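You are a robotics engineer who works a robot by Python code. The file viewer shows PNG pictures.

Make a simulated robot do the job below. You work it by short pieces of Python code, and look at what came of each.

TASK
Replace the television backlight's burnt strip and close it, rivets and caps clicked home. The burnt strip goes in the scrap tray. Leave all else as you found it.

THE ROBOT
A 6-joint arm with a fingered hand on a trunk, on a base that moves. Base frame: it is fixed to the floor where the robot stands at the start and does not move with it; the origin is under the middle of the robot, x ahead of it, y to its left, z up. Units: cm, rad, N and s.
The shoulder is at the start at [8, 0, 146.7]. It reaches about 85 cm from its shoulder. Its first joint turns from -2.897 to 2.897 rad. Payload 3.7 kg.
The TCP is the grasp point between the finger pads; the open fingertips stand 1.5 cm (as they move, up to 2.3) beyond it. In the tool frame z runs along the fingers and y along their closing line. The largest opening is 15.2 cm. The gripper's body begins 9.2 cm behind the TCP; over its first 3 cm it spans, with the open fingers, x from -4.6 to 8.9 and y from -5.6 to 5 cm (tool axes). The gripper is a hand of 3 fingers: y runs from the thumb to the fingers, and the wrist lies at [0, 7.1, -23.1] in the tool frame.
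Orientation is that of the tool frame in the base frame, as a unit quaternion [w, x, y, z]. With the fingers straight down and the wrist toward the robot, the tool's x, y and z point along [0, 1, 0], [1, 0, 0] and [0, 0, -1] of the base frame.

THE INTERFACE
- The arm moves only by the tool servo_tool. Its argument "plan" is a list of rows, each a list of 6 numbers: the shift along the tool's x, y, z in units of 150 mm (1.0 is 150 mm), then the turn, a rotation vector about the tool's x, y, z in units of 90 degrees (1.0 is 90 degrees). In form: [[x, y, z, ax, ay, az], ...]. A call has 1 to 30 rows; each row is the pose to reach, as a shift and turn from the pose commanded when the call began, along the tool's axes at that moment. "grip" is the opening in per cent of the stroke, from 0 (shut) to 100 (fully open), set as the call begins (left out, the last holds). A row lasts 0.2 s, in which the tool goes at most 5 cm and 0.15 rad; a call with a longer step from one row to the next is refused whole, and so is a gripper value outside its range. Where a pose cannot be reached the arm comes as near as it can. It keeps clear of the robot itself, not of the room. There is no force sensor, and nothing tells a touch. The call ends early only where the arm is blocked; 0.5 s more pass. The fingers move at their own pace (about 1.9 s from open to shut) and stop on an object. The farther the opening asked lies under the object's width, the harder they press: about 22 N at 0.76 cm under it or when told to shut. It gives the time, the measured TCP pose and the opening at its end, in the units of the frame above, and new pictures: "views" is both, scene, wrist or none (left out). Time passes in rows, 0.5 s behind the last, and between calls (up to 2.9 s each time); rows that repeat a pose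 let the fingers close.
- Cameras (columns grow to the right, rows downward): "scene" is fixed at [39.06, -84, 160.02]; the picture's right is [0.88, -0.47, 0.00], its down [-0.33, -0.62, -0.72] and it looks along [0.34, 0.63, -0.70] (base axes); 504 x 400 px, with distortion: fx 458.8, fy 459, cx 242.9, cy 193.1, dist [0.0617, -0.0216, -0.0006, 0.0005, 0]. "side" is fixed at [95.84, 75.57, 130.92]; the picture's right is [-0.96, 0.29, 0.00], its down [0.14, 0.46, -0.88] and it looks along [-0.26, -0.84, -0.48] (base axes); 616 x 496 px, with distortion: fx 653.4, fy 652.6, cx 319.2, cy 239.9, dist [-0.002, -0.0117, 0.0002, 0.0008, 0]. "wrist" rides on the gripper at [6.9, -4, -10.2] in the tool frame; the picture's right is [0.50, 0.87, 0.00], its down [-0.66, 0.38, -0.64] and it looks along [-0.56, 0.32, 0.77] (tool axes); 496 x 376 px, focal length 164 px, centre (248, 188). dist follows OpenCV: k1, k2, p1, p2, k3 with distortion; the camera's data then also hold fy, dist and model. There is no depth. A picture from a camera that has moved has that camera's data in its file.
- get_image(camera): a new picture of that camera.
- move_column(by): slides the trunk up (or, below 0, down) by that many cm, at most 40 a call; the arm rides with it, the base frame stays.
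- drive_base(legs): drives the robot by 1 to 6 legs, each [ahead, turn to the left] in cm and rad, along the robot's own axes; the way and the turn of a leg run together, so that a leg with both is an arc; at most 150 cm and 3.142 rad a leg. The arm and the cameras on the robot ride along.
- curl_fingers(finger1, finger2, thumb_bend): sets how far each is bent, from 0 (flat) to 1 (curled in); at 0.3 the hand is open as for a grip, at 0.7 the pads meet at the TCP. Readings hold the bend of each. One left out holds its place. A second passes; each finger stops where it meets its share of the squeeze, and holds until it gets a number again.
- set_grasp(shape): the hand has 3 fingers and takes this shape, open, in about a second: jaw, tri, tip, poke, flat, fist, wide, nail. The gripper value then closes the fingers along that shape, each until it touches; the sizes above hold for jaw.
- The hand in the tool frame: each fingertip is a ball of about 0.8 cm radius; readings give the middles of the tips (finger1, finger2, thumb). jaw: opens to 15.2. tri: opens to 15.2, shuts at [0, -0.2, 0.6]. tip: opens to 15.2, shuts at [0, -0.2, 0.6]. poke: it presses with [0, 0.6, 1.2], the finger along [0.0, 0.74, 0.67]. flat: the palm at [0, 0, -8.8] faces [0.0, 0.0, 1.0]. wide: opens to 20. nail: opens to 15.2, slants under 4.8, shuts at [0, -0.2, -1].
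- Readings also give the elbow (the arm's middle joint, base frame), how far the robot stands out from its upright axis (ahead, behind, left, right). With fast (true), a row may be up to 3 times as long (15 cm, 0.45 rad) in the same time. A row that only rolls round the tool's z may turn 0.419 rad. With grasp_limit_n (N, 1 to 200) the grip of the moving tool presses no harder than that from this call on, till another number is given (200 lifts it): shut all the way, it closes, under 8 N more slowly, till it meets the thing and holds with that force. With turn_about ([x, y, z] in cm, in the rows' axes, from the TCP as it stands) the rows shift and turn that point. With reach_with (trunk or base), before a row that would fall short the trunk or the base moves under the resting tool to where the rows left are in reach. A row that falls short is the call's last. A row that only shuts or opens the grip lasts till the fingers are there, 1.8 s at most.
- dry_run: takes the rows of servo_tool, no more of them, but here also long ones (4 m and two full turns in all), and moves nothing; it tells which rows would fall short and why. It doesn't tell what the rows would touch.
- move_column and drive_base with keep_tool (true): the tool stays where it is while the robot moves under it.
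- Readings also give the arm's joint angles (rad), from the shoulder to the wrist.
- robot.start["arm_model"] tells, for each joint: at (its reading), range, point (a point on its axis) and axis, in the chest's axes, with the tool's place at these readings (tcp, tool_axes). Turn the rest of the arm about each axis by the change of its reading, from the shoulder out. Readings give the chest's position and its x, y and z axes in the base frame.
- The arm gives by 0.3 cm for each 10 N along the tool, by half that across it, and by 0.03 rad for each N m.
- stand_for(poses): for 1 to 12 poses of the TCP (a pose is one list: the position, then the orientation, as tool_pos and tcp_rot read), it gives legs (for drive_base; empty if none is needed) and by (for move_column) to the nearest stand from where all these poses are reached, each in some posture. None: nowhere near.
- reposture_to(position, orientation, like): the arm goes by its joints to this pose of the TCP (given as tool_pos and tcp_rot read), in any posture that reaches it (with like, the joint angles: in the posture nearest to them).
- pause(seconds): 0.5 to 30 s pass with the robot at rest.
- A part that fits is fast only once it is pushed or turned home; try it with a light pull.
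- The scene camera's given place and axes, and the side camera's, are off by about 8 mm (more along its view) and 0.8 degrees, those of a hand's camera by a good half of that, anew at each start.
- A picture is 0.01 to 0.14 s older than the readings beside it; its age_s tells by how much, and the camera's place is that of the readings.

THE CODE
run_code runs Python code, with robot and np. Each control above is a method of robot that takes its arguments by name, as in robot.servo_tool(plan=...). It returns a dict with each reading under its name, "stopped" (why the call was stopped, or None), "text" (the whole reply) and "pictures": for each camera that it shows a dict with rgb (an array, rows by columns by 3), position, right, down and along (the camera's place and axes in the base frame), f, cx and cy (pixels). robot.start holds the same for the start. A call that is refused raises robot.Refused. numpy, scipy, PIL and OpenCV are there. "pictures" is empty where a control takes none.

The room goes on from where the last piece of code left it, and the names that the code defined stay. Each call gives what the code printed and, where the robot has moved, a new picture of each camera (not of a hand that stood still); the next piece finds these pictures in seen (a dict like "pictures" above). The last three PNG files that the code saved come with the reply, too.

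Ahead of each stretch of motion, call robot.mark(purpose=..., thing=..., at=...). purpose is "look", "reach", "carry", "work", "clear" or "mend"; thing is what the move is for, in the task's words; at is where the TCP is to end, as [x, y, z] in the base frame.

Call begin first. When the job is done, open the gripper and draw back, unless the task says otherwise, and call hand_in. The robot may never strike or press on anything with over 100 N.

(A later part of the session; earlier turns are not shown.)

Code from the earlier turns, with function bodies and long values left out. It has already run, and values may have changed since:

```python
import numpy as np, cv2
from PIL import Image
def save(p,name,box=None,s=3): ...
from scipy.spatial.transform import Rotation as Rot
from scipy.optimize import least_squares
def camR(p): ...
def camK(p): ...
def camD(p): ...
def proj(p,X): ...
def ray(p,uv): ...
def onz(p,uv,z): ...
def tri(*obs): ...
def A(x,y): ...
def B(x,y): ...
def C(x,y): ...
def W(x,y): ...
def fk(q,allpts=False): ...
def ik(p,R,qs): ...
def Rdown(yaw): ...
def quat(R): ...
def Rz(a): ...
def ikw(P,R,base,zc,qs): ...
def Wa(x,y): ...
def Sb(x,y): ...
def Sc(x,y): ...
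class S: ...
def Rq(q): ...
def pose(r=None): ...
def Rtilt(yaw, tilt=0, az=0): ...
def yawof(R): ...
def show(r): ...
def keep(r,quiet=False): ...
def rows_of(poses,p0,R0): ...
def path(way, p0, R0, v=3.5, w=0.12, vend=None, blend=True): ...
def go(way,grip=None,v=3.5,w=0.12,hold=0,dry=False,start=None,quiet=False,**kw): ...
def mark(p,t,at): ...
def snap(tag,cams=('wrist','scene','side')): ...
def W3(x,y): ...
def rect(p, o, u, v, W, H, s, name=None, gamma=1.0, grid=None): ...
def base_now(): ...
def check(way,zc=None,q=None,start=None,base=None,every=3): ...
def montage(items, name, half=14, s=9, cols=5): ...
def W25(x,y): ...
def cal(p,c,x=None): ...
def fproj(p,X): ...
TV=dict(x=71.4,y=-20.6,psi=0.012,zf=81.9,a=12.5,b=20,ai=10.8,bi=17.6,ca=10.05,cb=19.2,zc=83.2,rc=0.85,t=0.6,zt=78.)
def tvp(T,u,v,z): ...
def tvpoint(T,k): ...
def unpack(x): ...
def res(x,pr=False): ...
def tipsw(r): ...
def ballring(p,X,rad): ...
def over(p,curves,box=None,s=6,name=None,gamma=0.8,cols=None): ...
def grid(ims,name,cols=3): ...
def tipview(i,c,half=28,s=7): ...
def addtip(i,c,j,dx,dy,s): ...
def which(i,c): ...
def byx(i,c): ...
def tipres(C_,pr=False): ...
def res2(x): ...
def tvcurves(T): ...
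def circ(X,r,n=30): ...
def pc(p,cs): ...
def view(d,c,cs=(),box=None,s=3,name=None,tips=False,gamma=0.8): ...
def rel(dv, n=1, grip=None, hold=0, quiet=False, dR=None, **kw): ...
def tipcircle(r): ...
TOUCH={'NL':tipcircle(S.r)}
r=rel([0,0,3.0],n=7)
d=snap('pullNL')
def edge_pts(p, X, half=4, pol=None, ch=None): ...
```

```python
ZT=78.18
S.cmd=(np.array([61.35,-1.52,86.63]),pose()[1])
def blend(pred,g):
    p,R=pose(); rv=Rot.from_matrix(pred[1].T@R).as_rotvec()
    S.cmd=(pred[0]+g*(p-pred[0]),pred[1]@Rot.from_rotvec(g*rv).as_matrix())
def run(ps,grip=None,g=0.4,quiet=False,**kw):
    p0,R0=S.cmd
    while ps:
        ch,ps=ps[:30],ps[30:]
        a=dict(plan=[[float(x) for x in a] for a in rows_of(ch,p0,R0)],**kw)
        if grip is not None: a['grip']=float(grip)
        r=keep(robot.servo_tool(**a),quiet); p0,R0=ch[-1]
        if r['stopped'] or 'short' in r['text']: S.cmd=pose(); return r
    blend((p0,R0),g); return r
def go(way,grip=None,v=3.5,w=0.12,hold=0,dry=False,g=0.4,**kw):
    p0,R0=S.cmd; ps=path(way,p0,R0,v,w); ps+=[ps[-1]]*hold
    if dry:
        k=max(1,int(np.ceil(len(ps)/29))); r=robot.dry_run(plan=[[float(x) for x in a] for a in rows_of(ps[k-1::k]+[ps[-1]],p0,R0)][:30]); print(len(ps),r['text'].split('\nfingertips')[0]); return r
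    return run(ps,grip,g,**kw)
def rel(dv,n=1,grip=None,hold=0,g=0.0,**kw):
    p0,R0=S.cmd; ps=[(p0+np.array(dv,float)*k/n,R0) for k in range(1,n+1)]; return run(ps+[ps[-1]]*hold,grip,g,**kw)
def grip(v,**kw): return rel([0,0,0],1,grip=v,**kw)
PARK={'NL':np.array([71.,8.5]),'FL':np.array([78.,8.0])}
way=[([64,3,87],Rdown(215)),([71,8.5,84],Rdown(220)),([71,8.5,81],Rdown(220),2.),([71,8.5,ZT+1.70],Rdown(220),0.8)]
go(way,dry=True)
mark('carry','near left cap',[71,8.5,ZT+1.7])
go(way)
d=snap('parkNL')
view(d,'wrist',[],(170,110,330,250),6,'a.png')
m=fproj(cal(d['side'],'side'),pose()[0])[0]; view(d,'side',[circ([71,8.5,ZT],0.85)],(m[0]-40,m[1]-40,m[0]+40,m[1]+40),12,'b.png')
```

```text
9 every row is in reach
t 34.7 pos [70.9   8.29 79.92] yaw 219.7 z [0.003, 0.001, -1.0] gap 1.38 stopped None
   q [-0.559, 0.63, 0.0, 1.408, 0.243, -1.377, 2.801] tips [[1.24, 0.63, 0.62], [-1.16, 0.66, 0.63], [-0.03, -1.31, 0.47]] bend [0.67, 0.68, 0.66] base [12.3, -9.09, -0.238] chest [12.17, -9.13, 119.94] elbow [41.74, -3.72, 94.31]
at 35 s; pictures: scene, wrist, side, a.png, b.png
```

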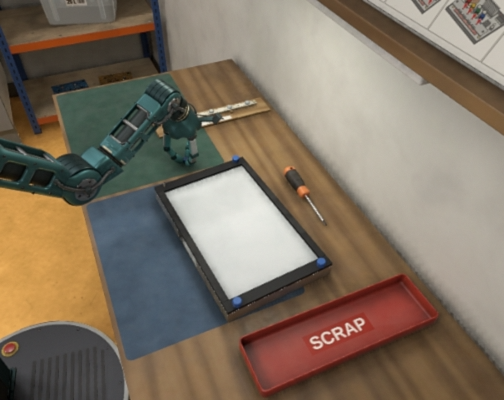

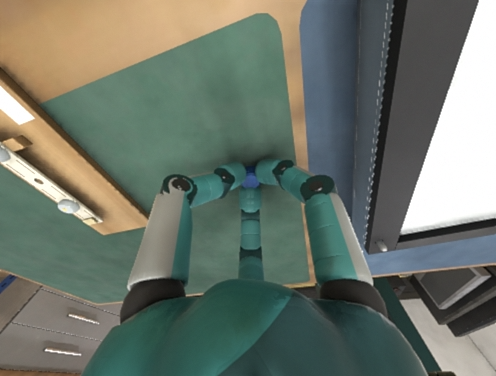

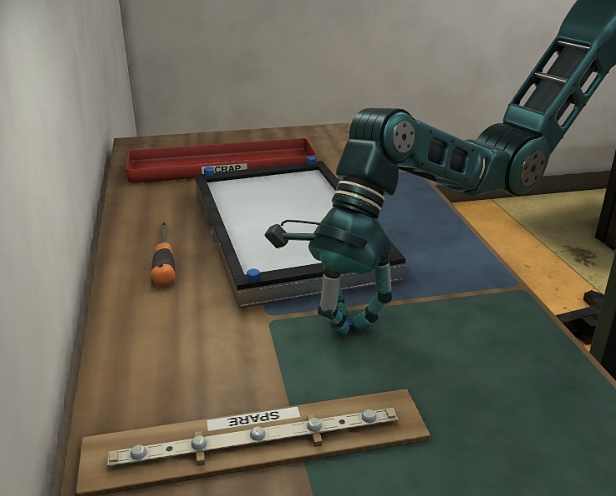

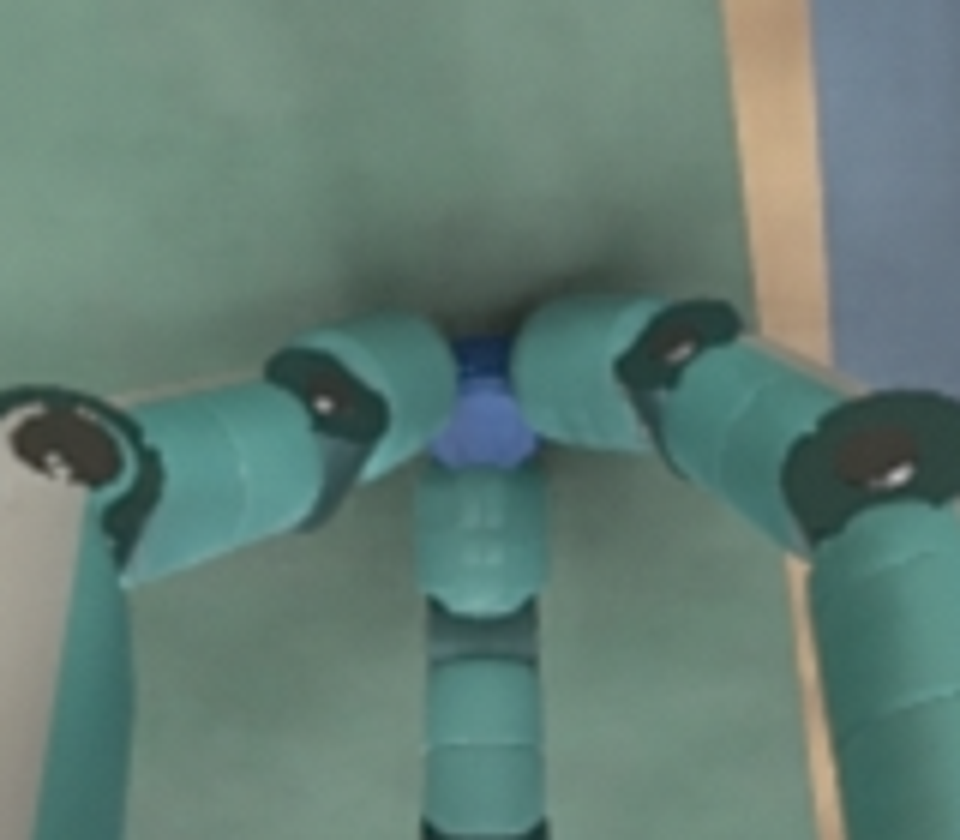

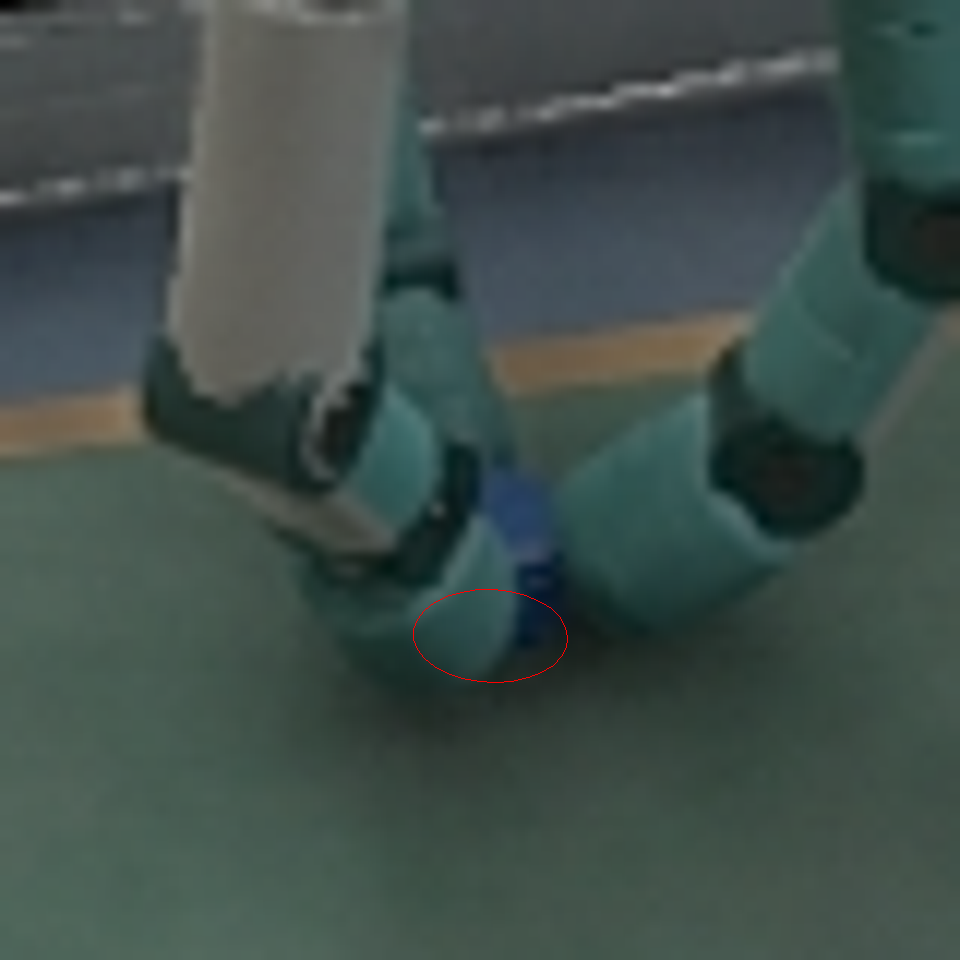

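```python
rel([0,0,-0.12])
mark('clear','near left cap',[71,8.5,84])
grip(22); PARK['NL']=pose()[0][:2].copy(); d=snap('relNL')
mark('reach','far left cap',[81.28,-1.3,83.6])
p=S.cmd[0]
go([([p[0],p[1],83.5],S.cmd[1],2.5),([75,5,86.5],Rdown(214)),([81.28,-1.3,86.3],Rdown(205))])
d=snap('aboveFL')
view(S.pics[-2],'wrist',[],(170,110,330,250),5,'a.png')
view(d,'wrist',tvcurves(TV),(170,100,330,240),7,'b.png')
```

```text
t 35.4 pos [70.88  8.46 79.78] yaw 219.7 z [0.003, 0.001, -1.0] gap 1.37 stopped None
   q [-0.559, 0.628, 0.0, 1.407, 0.243, -1.374, 2.801] tips [[1.24, 0.63, 0.62], [-1.16, 0.66, 0.63], [-0.03, -1.31, 0.47]] bend [0.67, 0.68, 0.66] base [12.3, -9.09, -0.238] chest [12.18, -9.12, 119.94] elbow [41.65, -3.96, 94.41]
t 36.5 pos [70.87  8.46 79.79] yaw 219.7 z [0.003, 0.001, -1.0] gap 3.36 stopped None
   q [-0.559, 0.628, 0.0, 1.407, 0.243, -1.374, 2.801] tips [[2.24, 1.29, 0.62], [-2.16, 1.26, 0.6], [0.05, -2.42, 0.58]] bend [0.61, 0.61, 0.61] base [12.3, -9.09, -0.238] chest [12.17, -9.12, 119.94] elbow [41.65, -3.96, 94.41]
t 38.5 pos [81.09 -1.44 86.26] yaw 205.1 z [-0.003, 0.002, -1.0] gap 3.34 stopped None
   q [-0.361, 0.942, 0.0, 1.021, 0.209, -1.297, 2.84] tips [[2.2, 1.37, 0.67], [-2.17, 1.3, 0.59], [0.02, -2.49, 0.62]] bend [0.61, 0.61, 0.61] base [12.3, -9.09, -0.238] chest [12.17, -9.12, 119.94] elbow [49.37, -7.43, 102.82]
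at 39 s; pictures: scene, wrist, side, a.png, b.png
```

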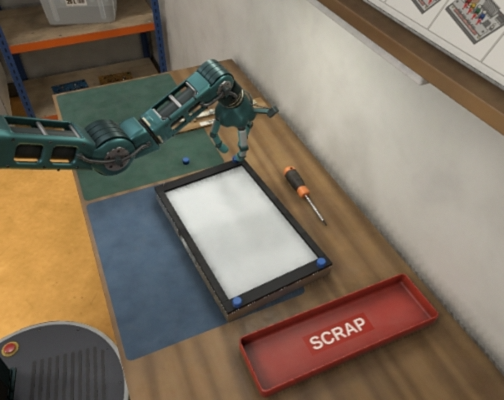

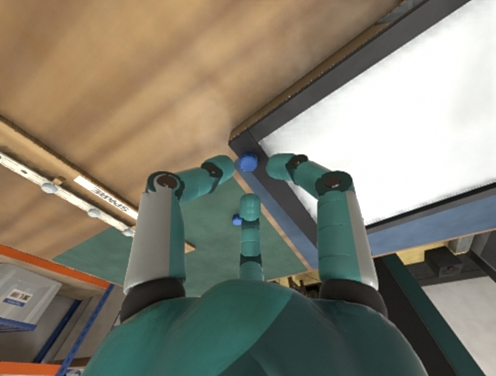

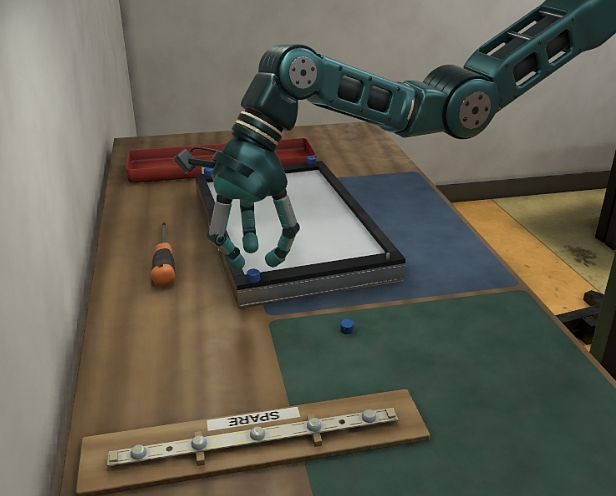

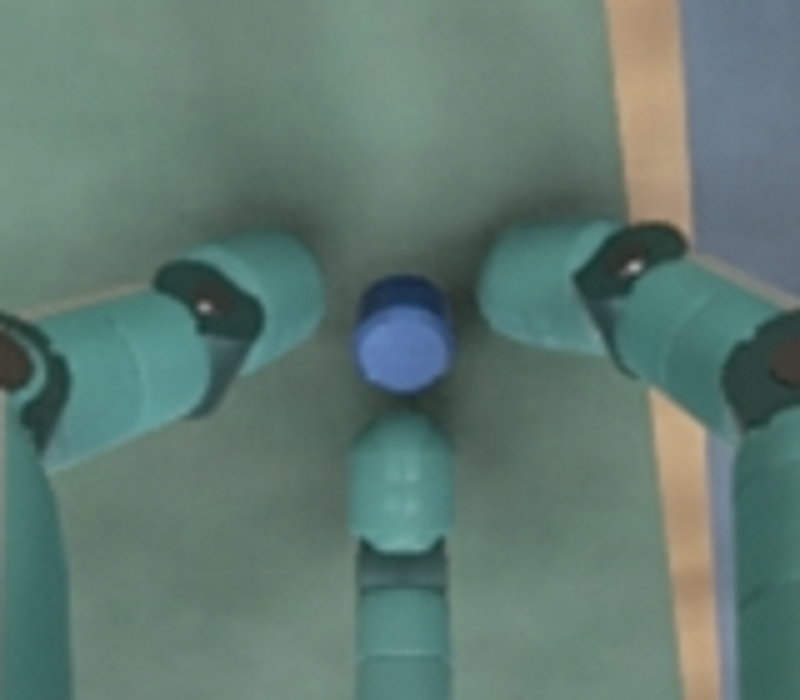

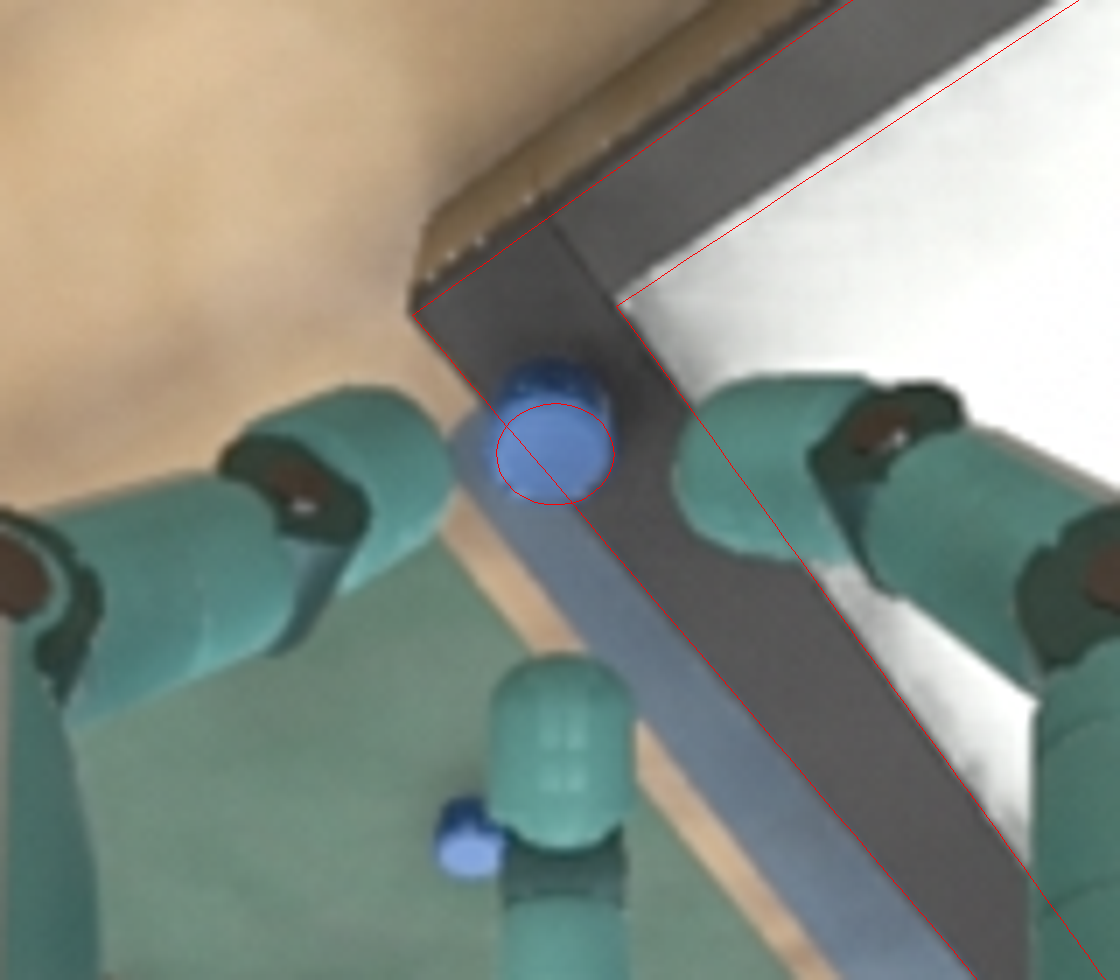

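```python
def pullcap(k,name,P,R,z=83.58):
    go([([P[0],P[1],z],R)],v=1.6); snap('at'+k)
    r=grip(0); TOUCH[k]=tipcircle(r); snap('grip'+k); GRIP[k]=(S.cmd,pose(),r['fingertips'])
    if not 1.1<r['finger_gap']<1.7: print('bad gap'); return False
    mark('work',name,[P[0],P[1],z+3])
    r=rel([0,0,3.0],n=6); tipcircle(r); snap('pull'+k); return 1.1<r['finger_gap']<1.7
GRIP={}
ok=pullcap('FL','far left cap',[81.35,-1.27],Rdown(205))
view(S.pics[-1],'wrist',[],(170,100,330,240),6,'a.png')
if ok:
    mark('carry','far left cap',[77.5,8,ZT+1.6])
    go([([79,4.5,86.6],Rdown(210)),([77.5,8,84],Rdown(214)),([77.5,8,81],Rdown(214),2.),([77.5,8,ZT+1.62],Rdown(214),0.8)])
    mark('clear','far left cap',[77.5,8,84])
    grip(22); PARK['FL']=pose()[0][:2].copy(); d=snap('relFL')
    view(d,'wrist',[],(170,110,330,250),5,'b.png')
```

```text
t 39.6 pos [81.36 -1.18 83.43] yaw 205.2 z [-0.004, 0.0, -1.0] gap 3.34 stopped None
   q [-0.367, 0.925, 0.0, 0.946, 0.211, -1.206, 2.824] tips [[2.2, 1.37, 0.67], [-2.17, 1.3, 0.59], [-0.05, -2.39, 0.56]] bend [0.61, 0.61, 0.61] base [12.3, -9.09, -0.238] chest [12.18, -9.12, 119.94] elbow [49.15, -7.26, 102.17]
t 41.3 pos [81.49 -1.02 83.52] yaw 205.2 z [-0.002, 0.001, -1.0] gap 1.47 stopped None
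   q [-0.367, 0.925, 0.0, 0.949, 0.213, -1.206, 2.824] tips [[1.49, 0.84, 0.53], [-1.05, 0.7, 0.51], [0.07, -1.16, 0.51]] bend [0.66, 0.68, 0.67] base [12.3, -9.09, -0.238] chest [12.22, -9.08, 119.93] elbow [49.15, -7.26, 102.17]
   tip circle: tool [0.25 0.22 1.39] world [81.4  -1.34 83.  ]
t 43.0 pos [81.4  -0.97 86.49] yaw 205.1 z [-0.002, 0.001, -1.0] gap 1.35 stopped None
   q [-0.367, 0.956, 0.0, 0.997, 0.206, -1.285, 2.841] tips [[1.49, 0.84, 0.53], [-1.04, 0.56, 0.5], [0.06, -1.02, 0.51]] bend [0.66, 0.68, 0.68] base [12.3, -9.09, -0.238] chest [12.17, -9.12, 119.94] elbow [49.83, -7.41, 103.17]
   tip circle: tool [0.27 0.3  1.34] world [81.24 -1.34 85.98]
t 45.3 pos [77.83  7.97 79.77] yaw 213.7 z [0.004, -0.002, -1.0] gap 1.38 stopped None
   q [-0.525, 0.84, 0.0, 0.986, 0.208, -1.157, 2.82] tips [[1.49, 0.84, 0.53], [-1.09, 0.73, 0.52], [-0.04, -0.95, 0.4]] bend [0.66, 0.68, 0.68] base [12.3, -9.09, -0.238] chest [12.17, -9.12, 119.94] elbow [46.87, -3.35, 99.6]
t 46.7 pos [77.84  7.97 79.8 ] yaw 213.7 z [0.004, -0.002, -1.0] gap 3.41 stopped None
   q [-0.525, 0.84, 0.0, 0.988, 0.208, -1.157, 2.82] tips [[2.18, 1.34, 0.6], [-2.22, 1.21, 0.54], [-0.06, -2.41, 0.66]] bend [0.61, 0.61, 0.61] base [12.3, -9.09, -0.238] chest [12.18, -9.12, 119.94] elbow [46.87, -3.35, 99.6]
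at 47 s; pictures: scene, wrist, side, a.png, b.png
```

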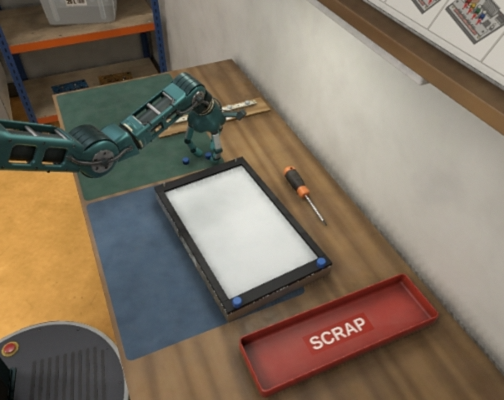

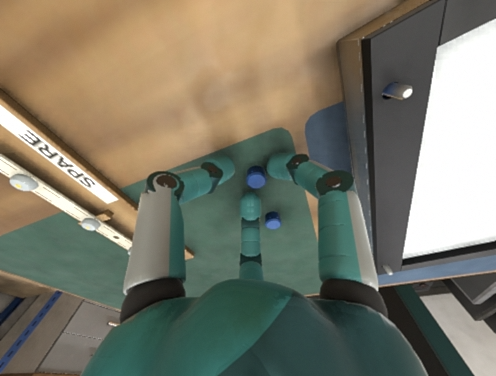

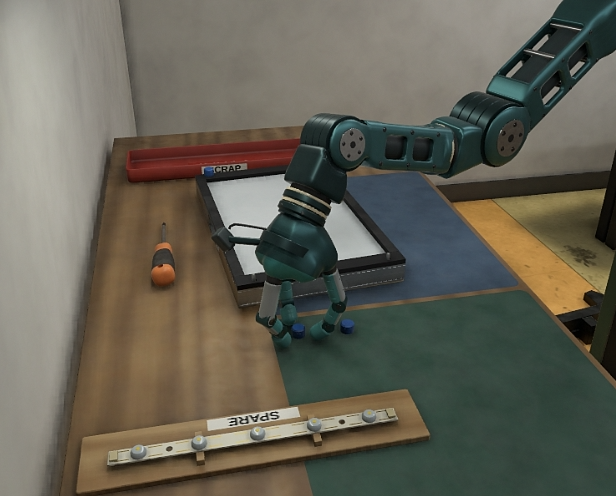

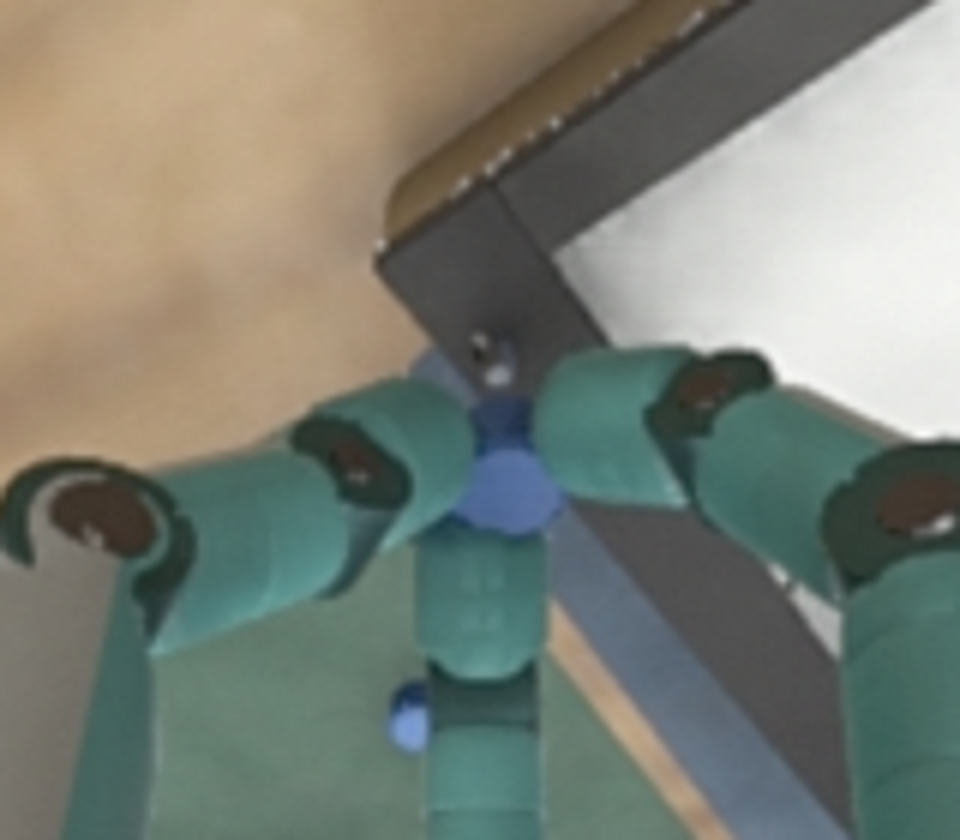

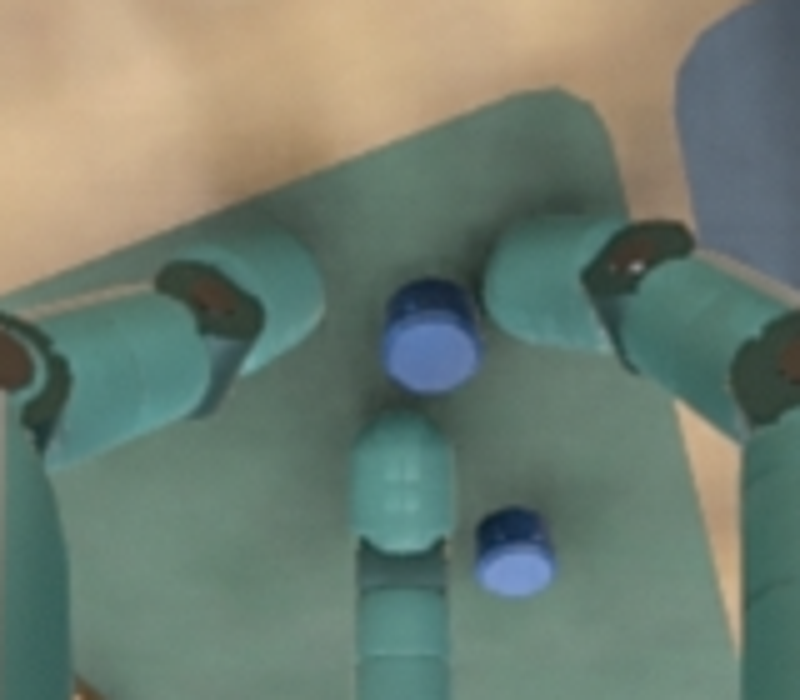

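```python
view(S.pics[-1],'wrist',[],(335,30,445,130),11,'a.png',gamma=0.6)
view(S.pics[-1],'side',[],(225,255,275,310),16,'b.png',gamma=0.6)
p=S.cmd[0]
for tl in (4,5,6):
  RFR=Rtilt(167,tl,-25)
  way=[([p[0],p[1],84],S.cmd[1],2.5),([78,2,87],Rdown(208)),([79,-22,87],Rtilt(184,tl/2,-25)),([81.5,-39.65,86.2],RFR)]
  go(way+[([81.5,-39.65,83.5],RFR)],dry=True)
  print(ikw([81.5,-39.65,83.5],RFR,*base_now(),S.r['joint angles']))
```

```text
18 every row is in reach
(array([ 0.22,  1.24,  0.  ,  0.24,  0.23, -0.73,  2.79]), np.float64(0.23458494147099762))
18 every row is in reach
(array([ 0.22,  1.19,  0.  ,  0.33,  0.22, -0.76,  2.8 ]), np.float64(5.348330435416679e-14))
18 every row is in reach
(array([ 0.22,  1.13,  0.  ,  0.47,  0.21, -0.82,  2.82]), np.float64(8.509238995154636e-14))
at 47 s; pictures: scene, wrist, side, a.png, b.png
```

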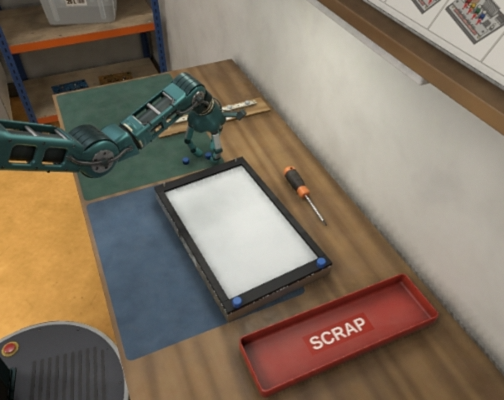

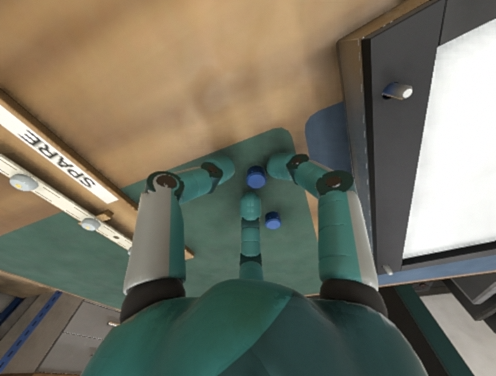

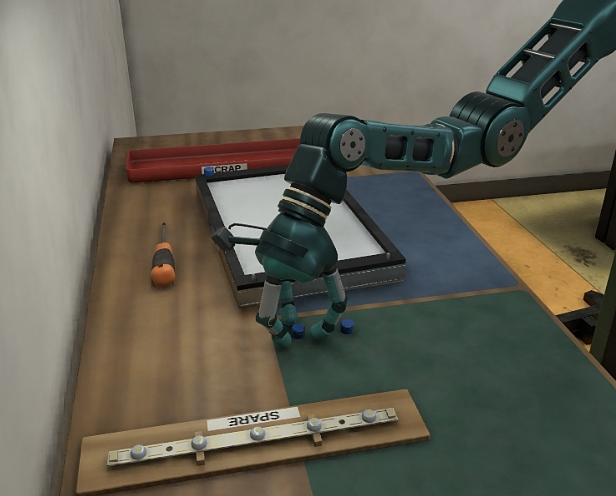

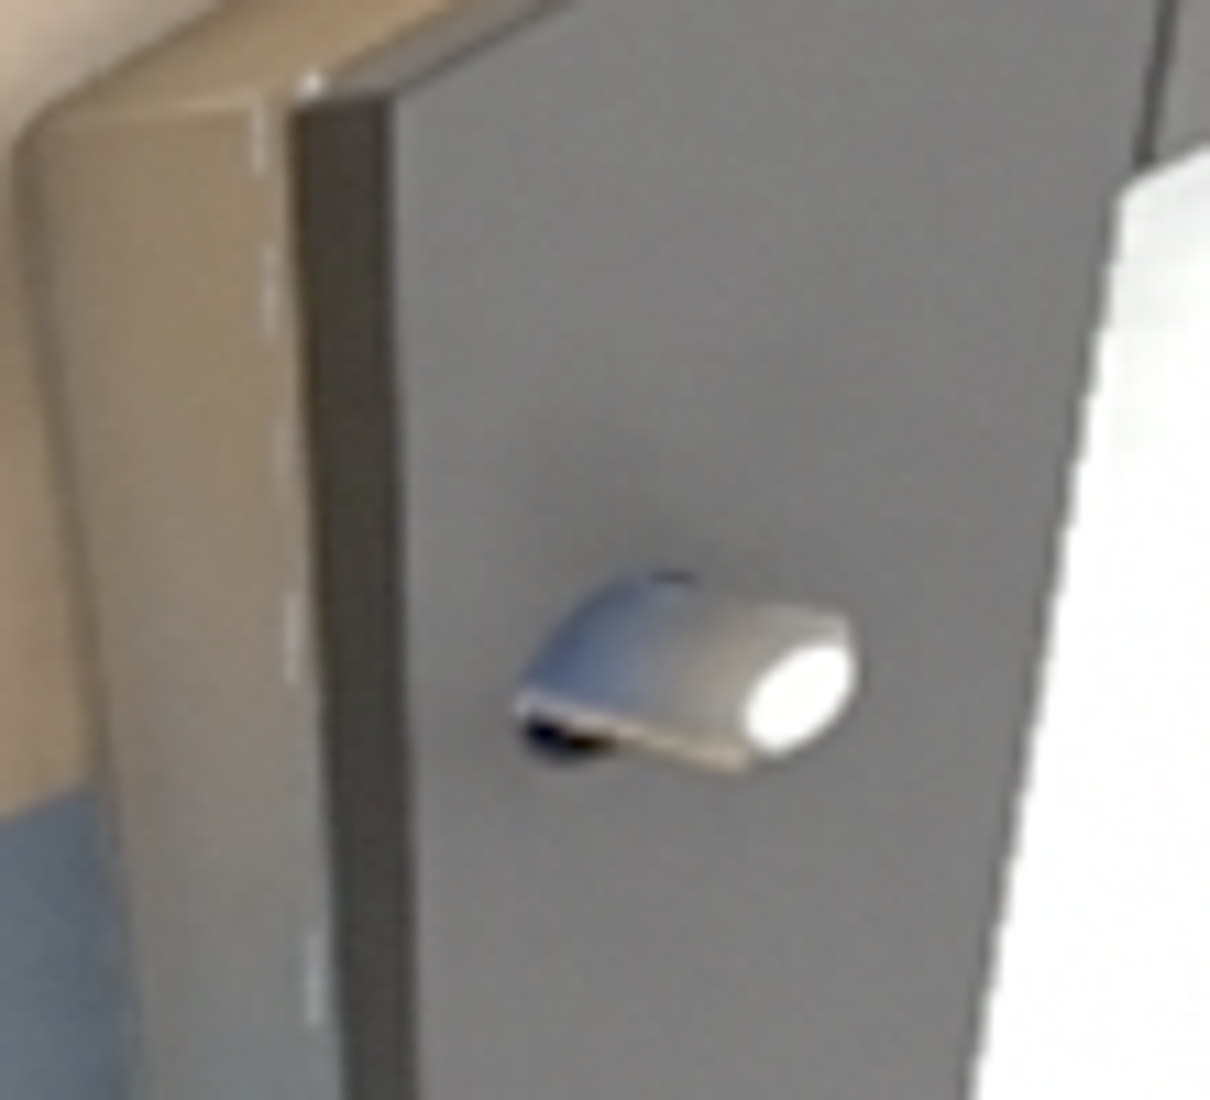

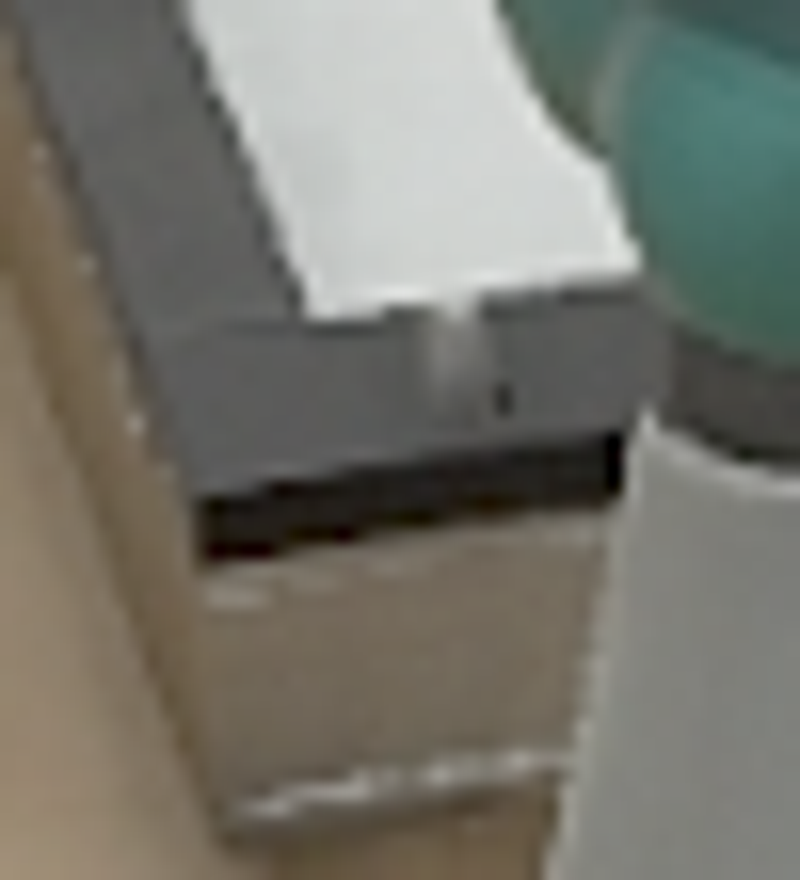

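```python
RFR=Rtilt(167,5,-25)
mark('reach','far right cap',[81.5,-39.65,83.6])
go([([p[0],p[1],84],S.cmd[1],2.5),([78,2,87],Rdown(208)),([79,-22,87],Rtilt(184,2.5,-25)),([81.5,-39.65,86.2],RFR)],v=4.2)
d=snap('aboveFR')
view(d,'wrist',tvcurves(TV),(170,100,330,240),7,'b.png')
```

```text
t 50.9 pos [ 81.43 -39.44  86.18] yaw 166.9 z [0.08, -0.033, -0.996] gap 3.4 stopped None
   q [0.216, 1.141, 0.0, 0.555, 0.187, -0.932, 2.855] tips [[2.18, 1.34, 0.6], [-2.22, 1.21, 0.54], [-0.06, -2.41, 0.66]] bend [0.61, 0.61, 0.61] base [12.3, -9.09, -0.238] chest [12.18, -9.14, 119.94] elbow [49.01, -25.39, 108.81]
at 51 s; pictures: scene, wrist, side, b.png
```

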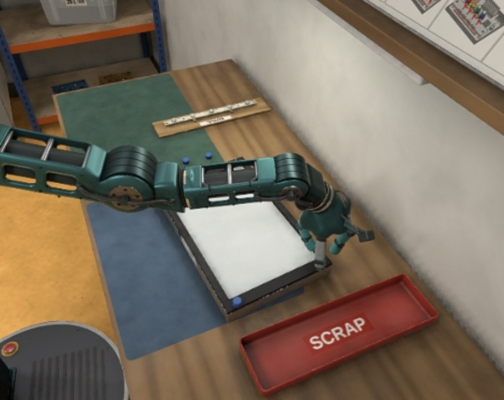

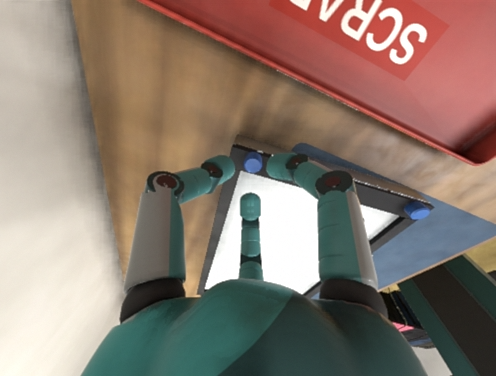

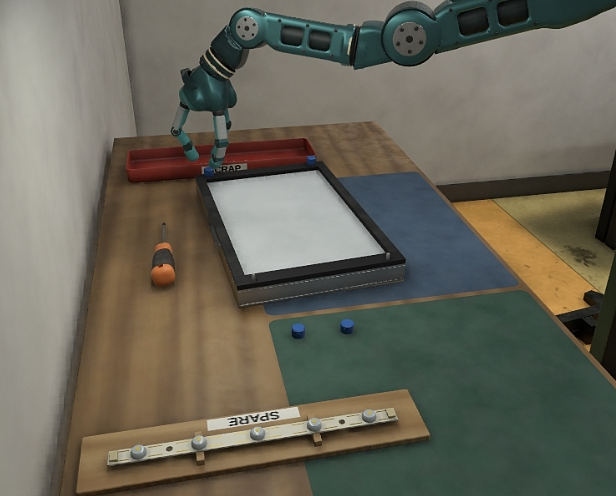

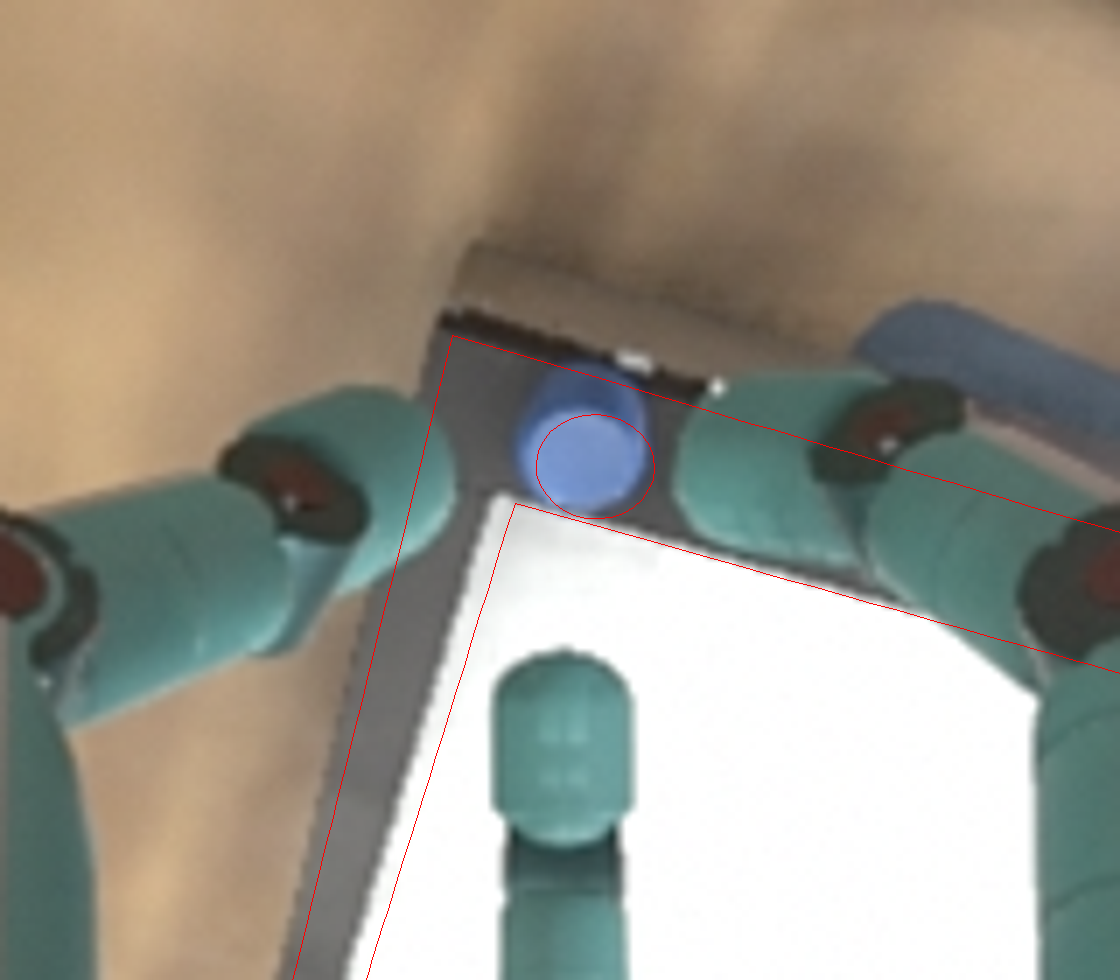

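```python
print(onz(cal(d['wrist'],'wrist'),(170+581/7-.5,100+461/7-.5),83.27))
ok=pullcap('FR','far right cap',[81.6,-39.7],RFR,z=83.55)
view(S.pics[-1],'wrist',[],(170,100,330,240),6,'a.png')
if ok:
    zz=ZT+1.60
    mark('carry','far right cap',[51,-46,zz])
    go([([70,-43,87],RFR),([56,-45.5,86.5],RFR),([51,-46,84],RFR),([51,-46,81],RFR,2.),([51,-46,zz],RFR,0.8)],v=4.2)
    mark('clear','far right cap',[51,-46,84])
    grip(22); PARK['FR']=pose()[0][:2].copy(); d=snap('relFR')
    view(d,'wrist',[],(170,110,330,250),5,'b.png')
```

```text
[ 81.68 -39.69  83.27]
t 52.2 pos [ 81.63 -39.56  83.58] yaw 167.0 z [0.085, -0.037, -0.996] gap 3.4 stopped None
   q [0.218, 1.159, 0.0, 0.412, 0.209, -0.803, 2.82] tips [[2.18, 1.34, 0.6], [-2.22, 1.21, 0.54], [-0.06, -2.41, 0.66]] bend [0.61, 0.61, 0.61] base [12.3, -9.09, -0.238] chest [12.18, -9.14, 119.94] elbow [49.28, -25.4, 109.4]
t 53.7 pos [ 81.74 -39.67  83.62] yaw 167.0 z [0.085, -0.037, -0.996] gap 1.7 stopped None
   q [0.218, 1.164, 0.0, 0.4, 0.209, -0.798, 2.819] tips [[1.42, 0.79, 0.57], [-1.19, 0.74, 0.3], [-0.01, -1.28, 0.45]] bend [0.66, 0.68, 0.66] base [12.3, -9.09, -0.238] chest [12.22, -9.16, 119.93] elbow [49.33, -25.81, 109.65]
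   tip circle: tool [0.13 0.15 1.44] world [ 81.6  -39.78  83.17]
bad gap
at 54 s; pictures: scene, wrist, side, a.png
```

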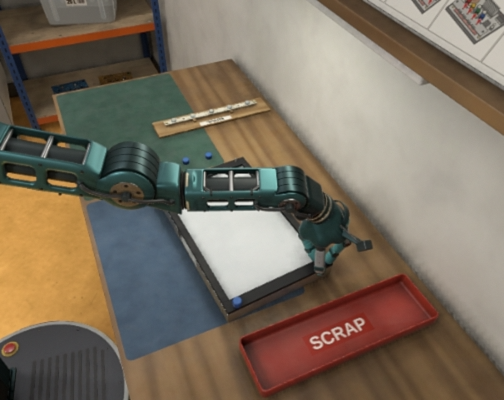

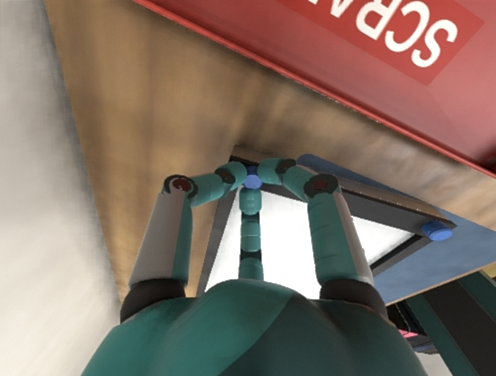

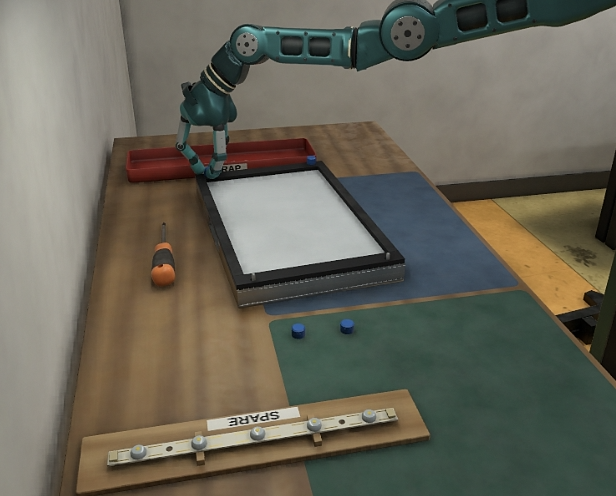

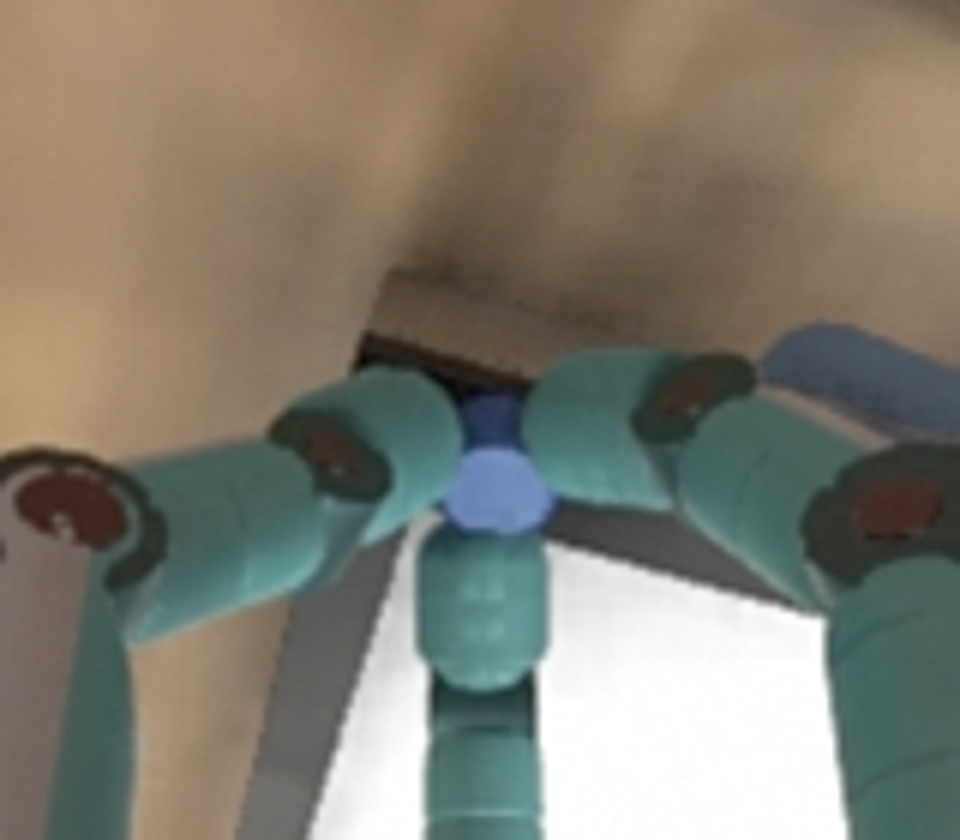

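```python
mark('work','far right cap',[81.65,-39.7,86.5])
r=rel([0,0,3.0],n=6); tipcircle(r); d=snap('pullFR')
view(d,'wrist',[],(170,100,330,240),6,'a.png')
view(d,'scene',[],(295,225,350,280),14,'b.png')
```

```text
t 55.4 pos [ 81.68 -39.58  86.61] yaw 167.0 z [0.085, -0.037, -0.996] gap 1.67 stopped None
   q [0.218, 1.141, 0.0, 0.564, 0.187, -0.935, 2.855] tips [[1.42, 0.79, 0.57], [-1.19, 0.74, 0.3], [0.04, -1.05, 0.41]] bend [0.66, 0.68, 0.67] base [12.3, -9.09, -0.238] chest [12.19, -9.15, 119.94] elbow [49.0, -25.3, 108.96]
   tip circle: tool [0.12 0.32 1.38] world [ 81.37 -39.64  86.16]
at 55 s; pictures: scene, wrist, side, a.png, b.png
```

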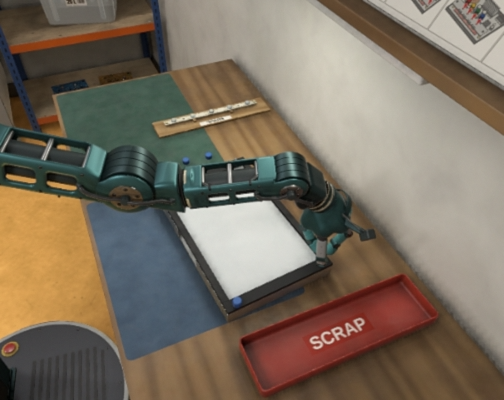

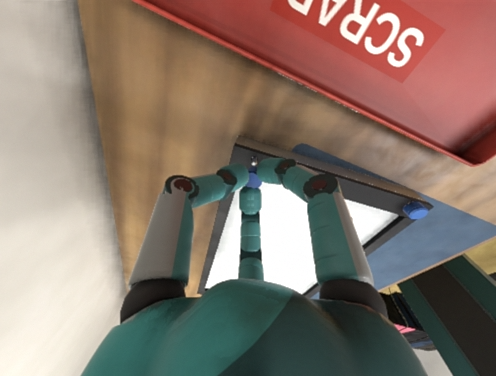

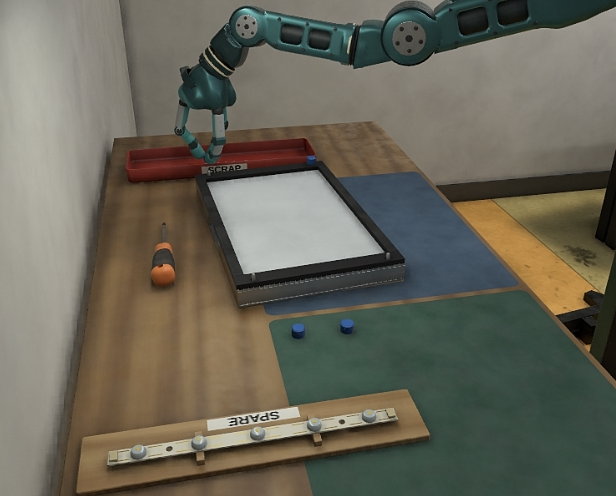

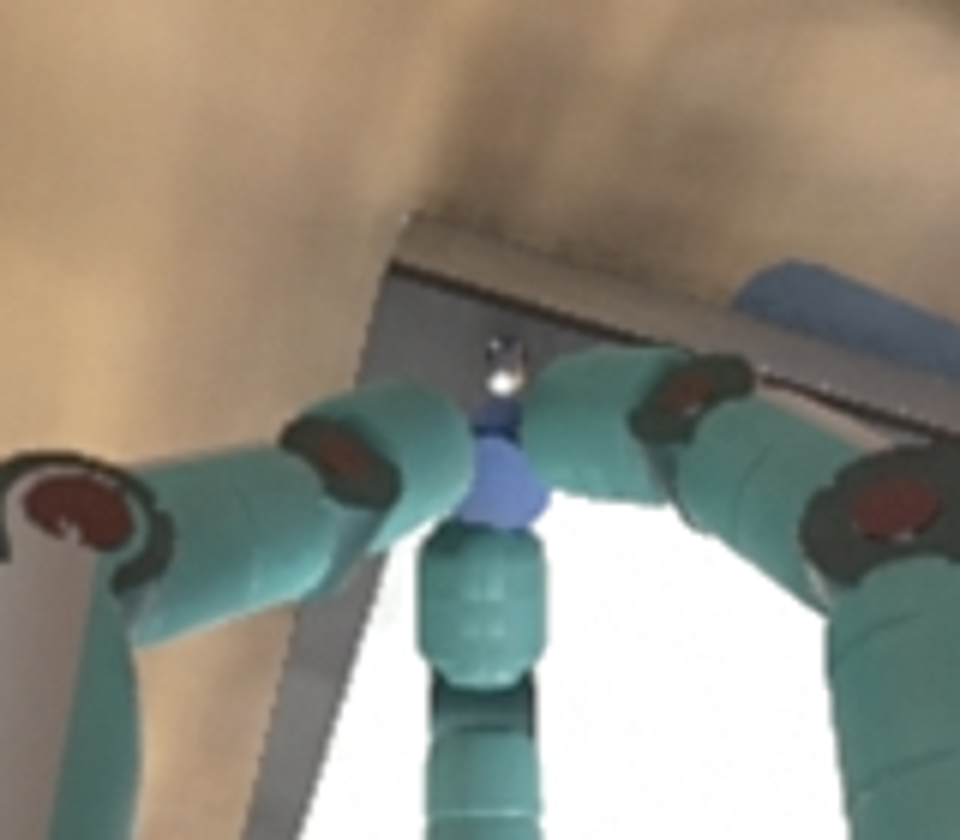

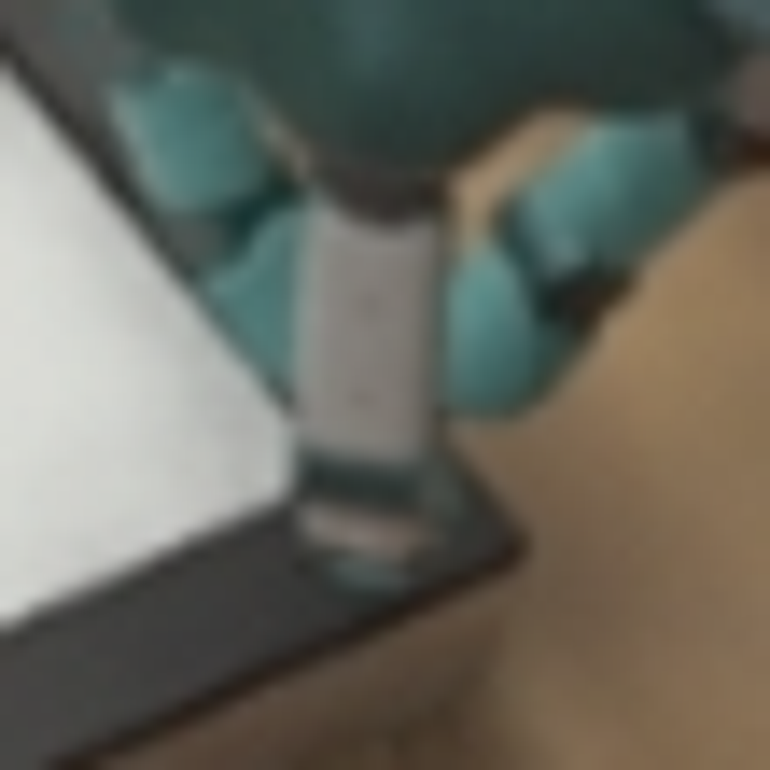

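```python
zz=ZT+1.62
mark('carry','far right cap',[51,-46,zz])
go([([70,-43,87],RFR),([56,-45.5,86.5],RFR),([51,-46,84],RFR),([51,-46,81],RFR,2.),([51,-46,zz],RFR,0.8)],v=3.8)
d0=snap('parkFR')
mark('clear','far right cap',[51,-46,84])
grip(22); PARK['FR']=pose()[0][:2].copy(); d=snap('relFR')
view(d0,'wrist',[],(170,110,330,250),5,'a.png');view(d,'wrist',[],(170,110,330,250),5,'b.png')
```

```text
t 58.4 pos [ 50.99 -46.03  79.65] yaw 166.9 z [0.078, -0.035, -0.996] gap 0.0 stopped None
   q [0.73, 0.387, 0.0, 1.808, 0.487, -1.557, 2.552] tips [[0.55, 0.29, 0.58], [-0.6, 0.31, 0.56], [0.03, -0.57, 0.59]] bend [0.71, 0.71, 0.7] base [12.3, -9.09, -0.238] chest [12.17, -9.14, 119.94] elbow [29.07, -24.44, 89.46]
t 59.6 pos [ 50.99 -46.03  79.69] yaw 166.9 z [0.078, -0.035, -0.996] gap 3.39 stopped None
   q [0.73, 0.389, 0.0, 1.808, 0.487, -1.557, 2.552] tips [[2.18, 1.24, 0.6], [-2.2, 1.25, 0.56], [0.05, -2.49, 0.57]] bend [0.61, 0.61, 0.61] base [12.3, -9.09, -0.238] chest [12.17, -9.14, 119.94] elbow [29.07, -24.44, 89.46]
at 60 s; pictures: scene, wrist, side, a.png, b.png
```

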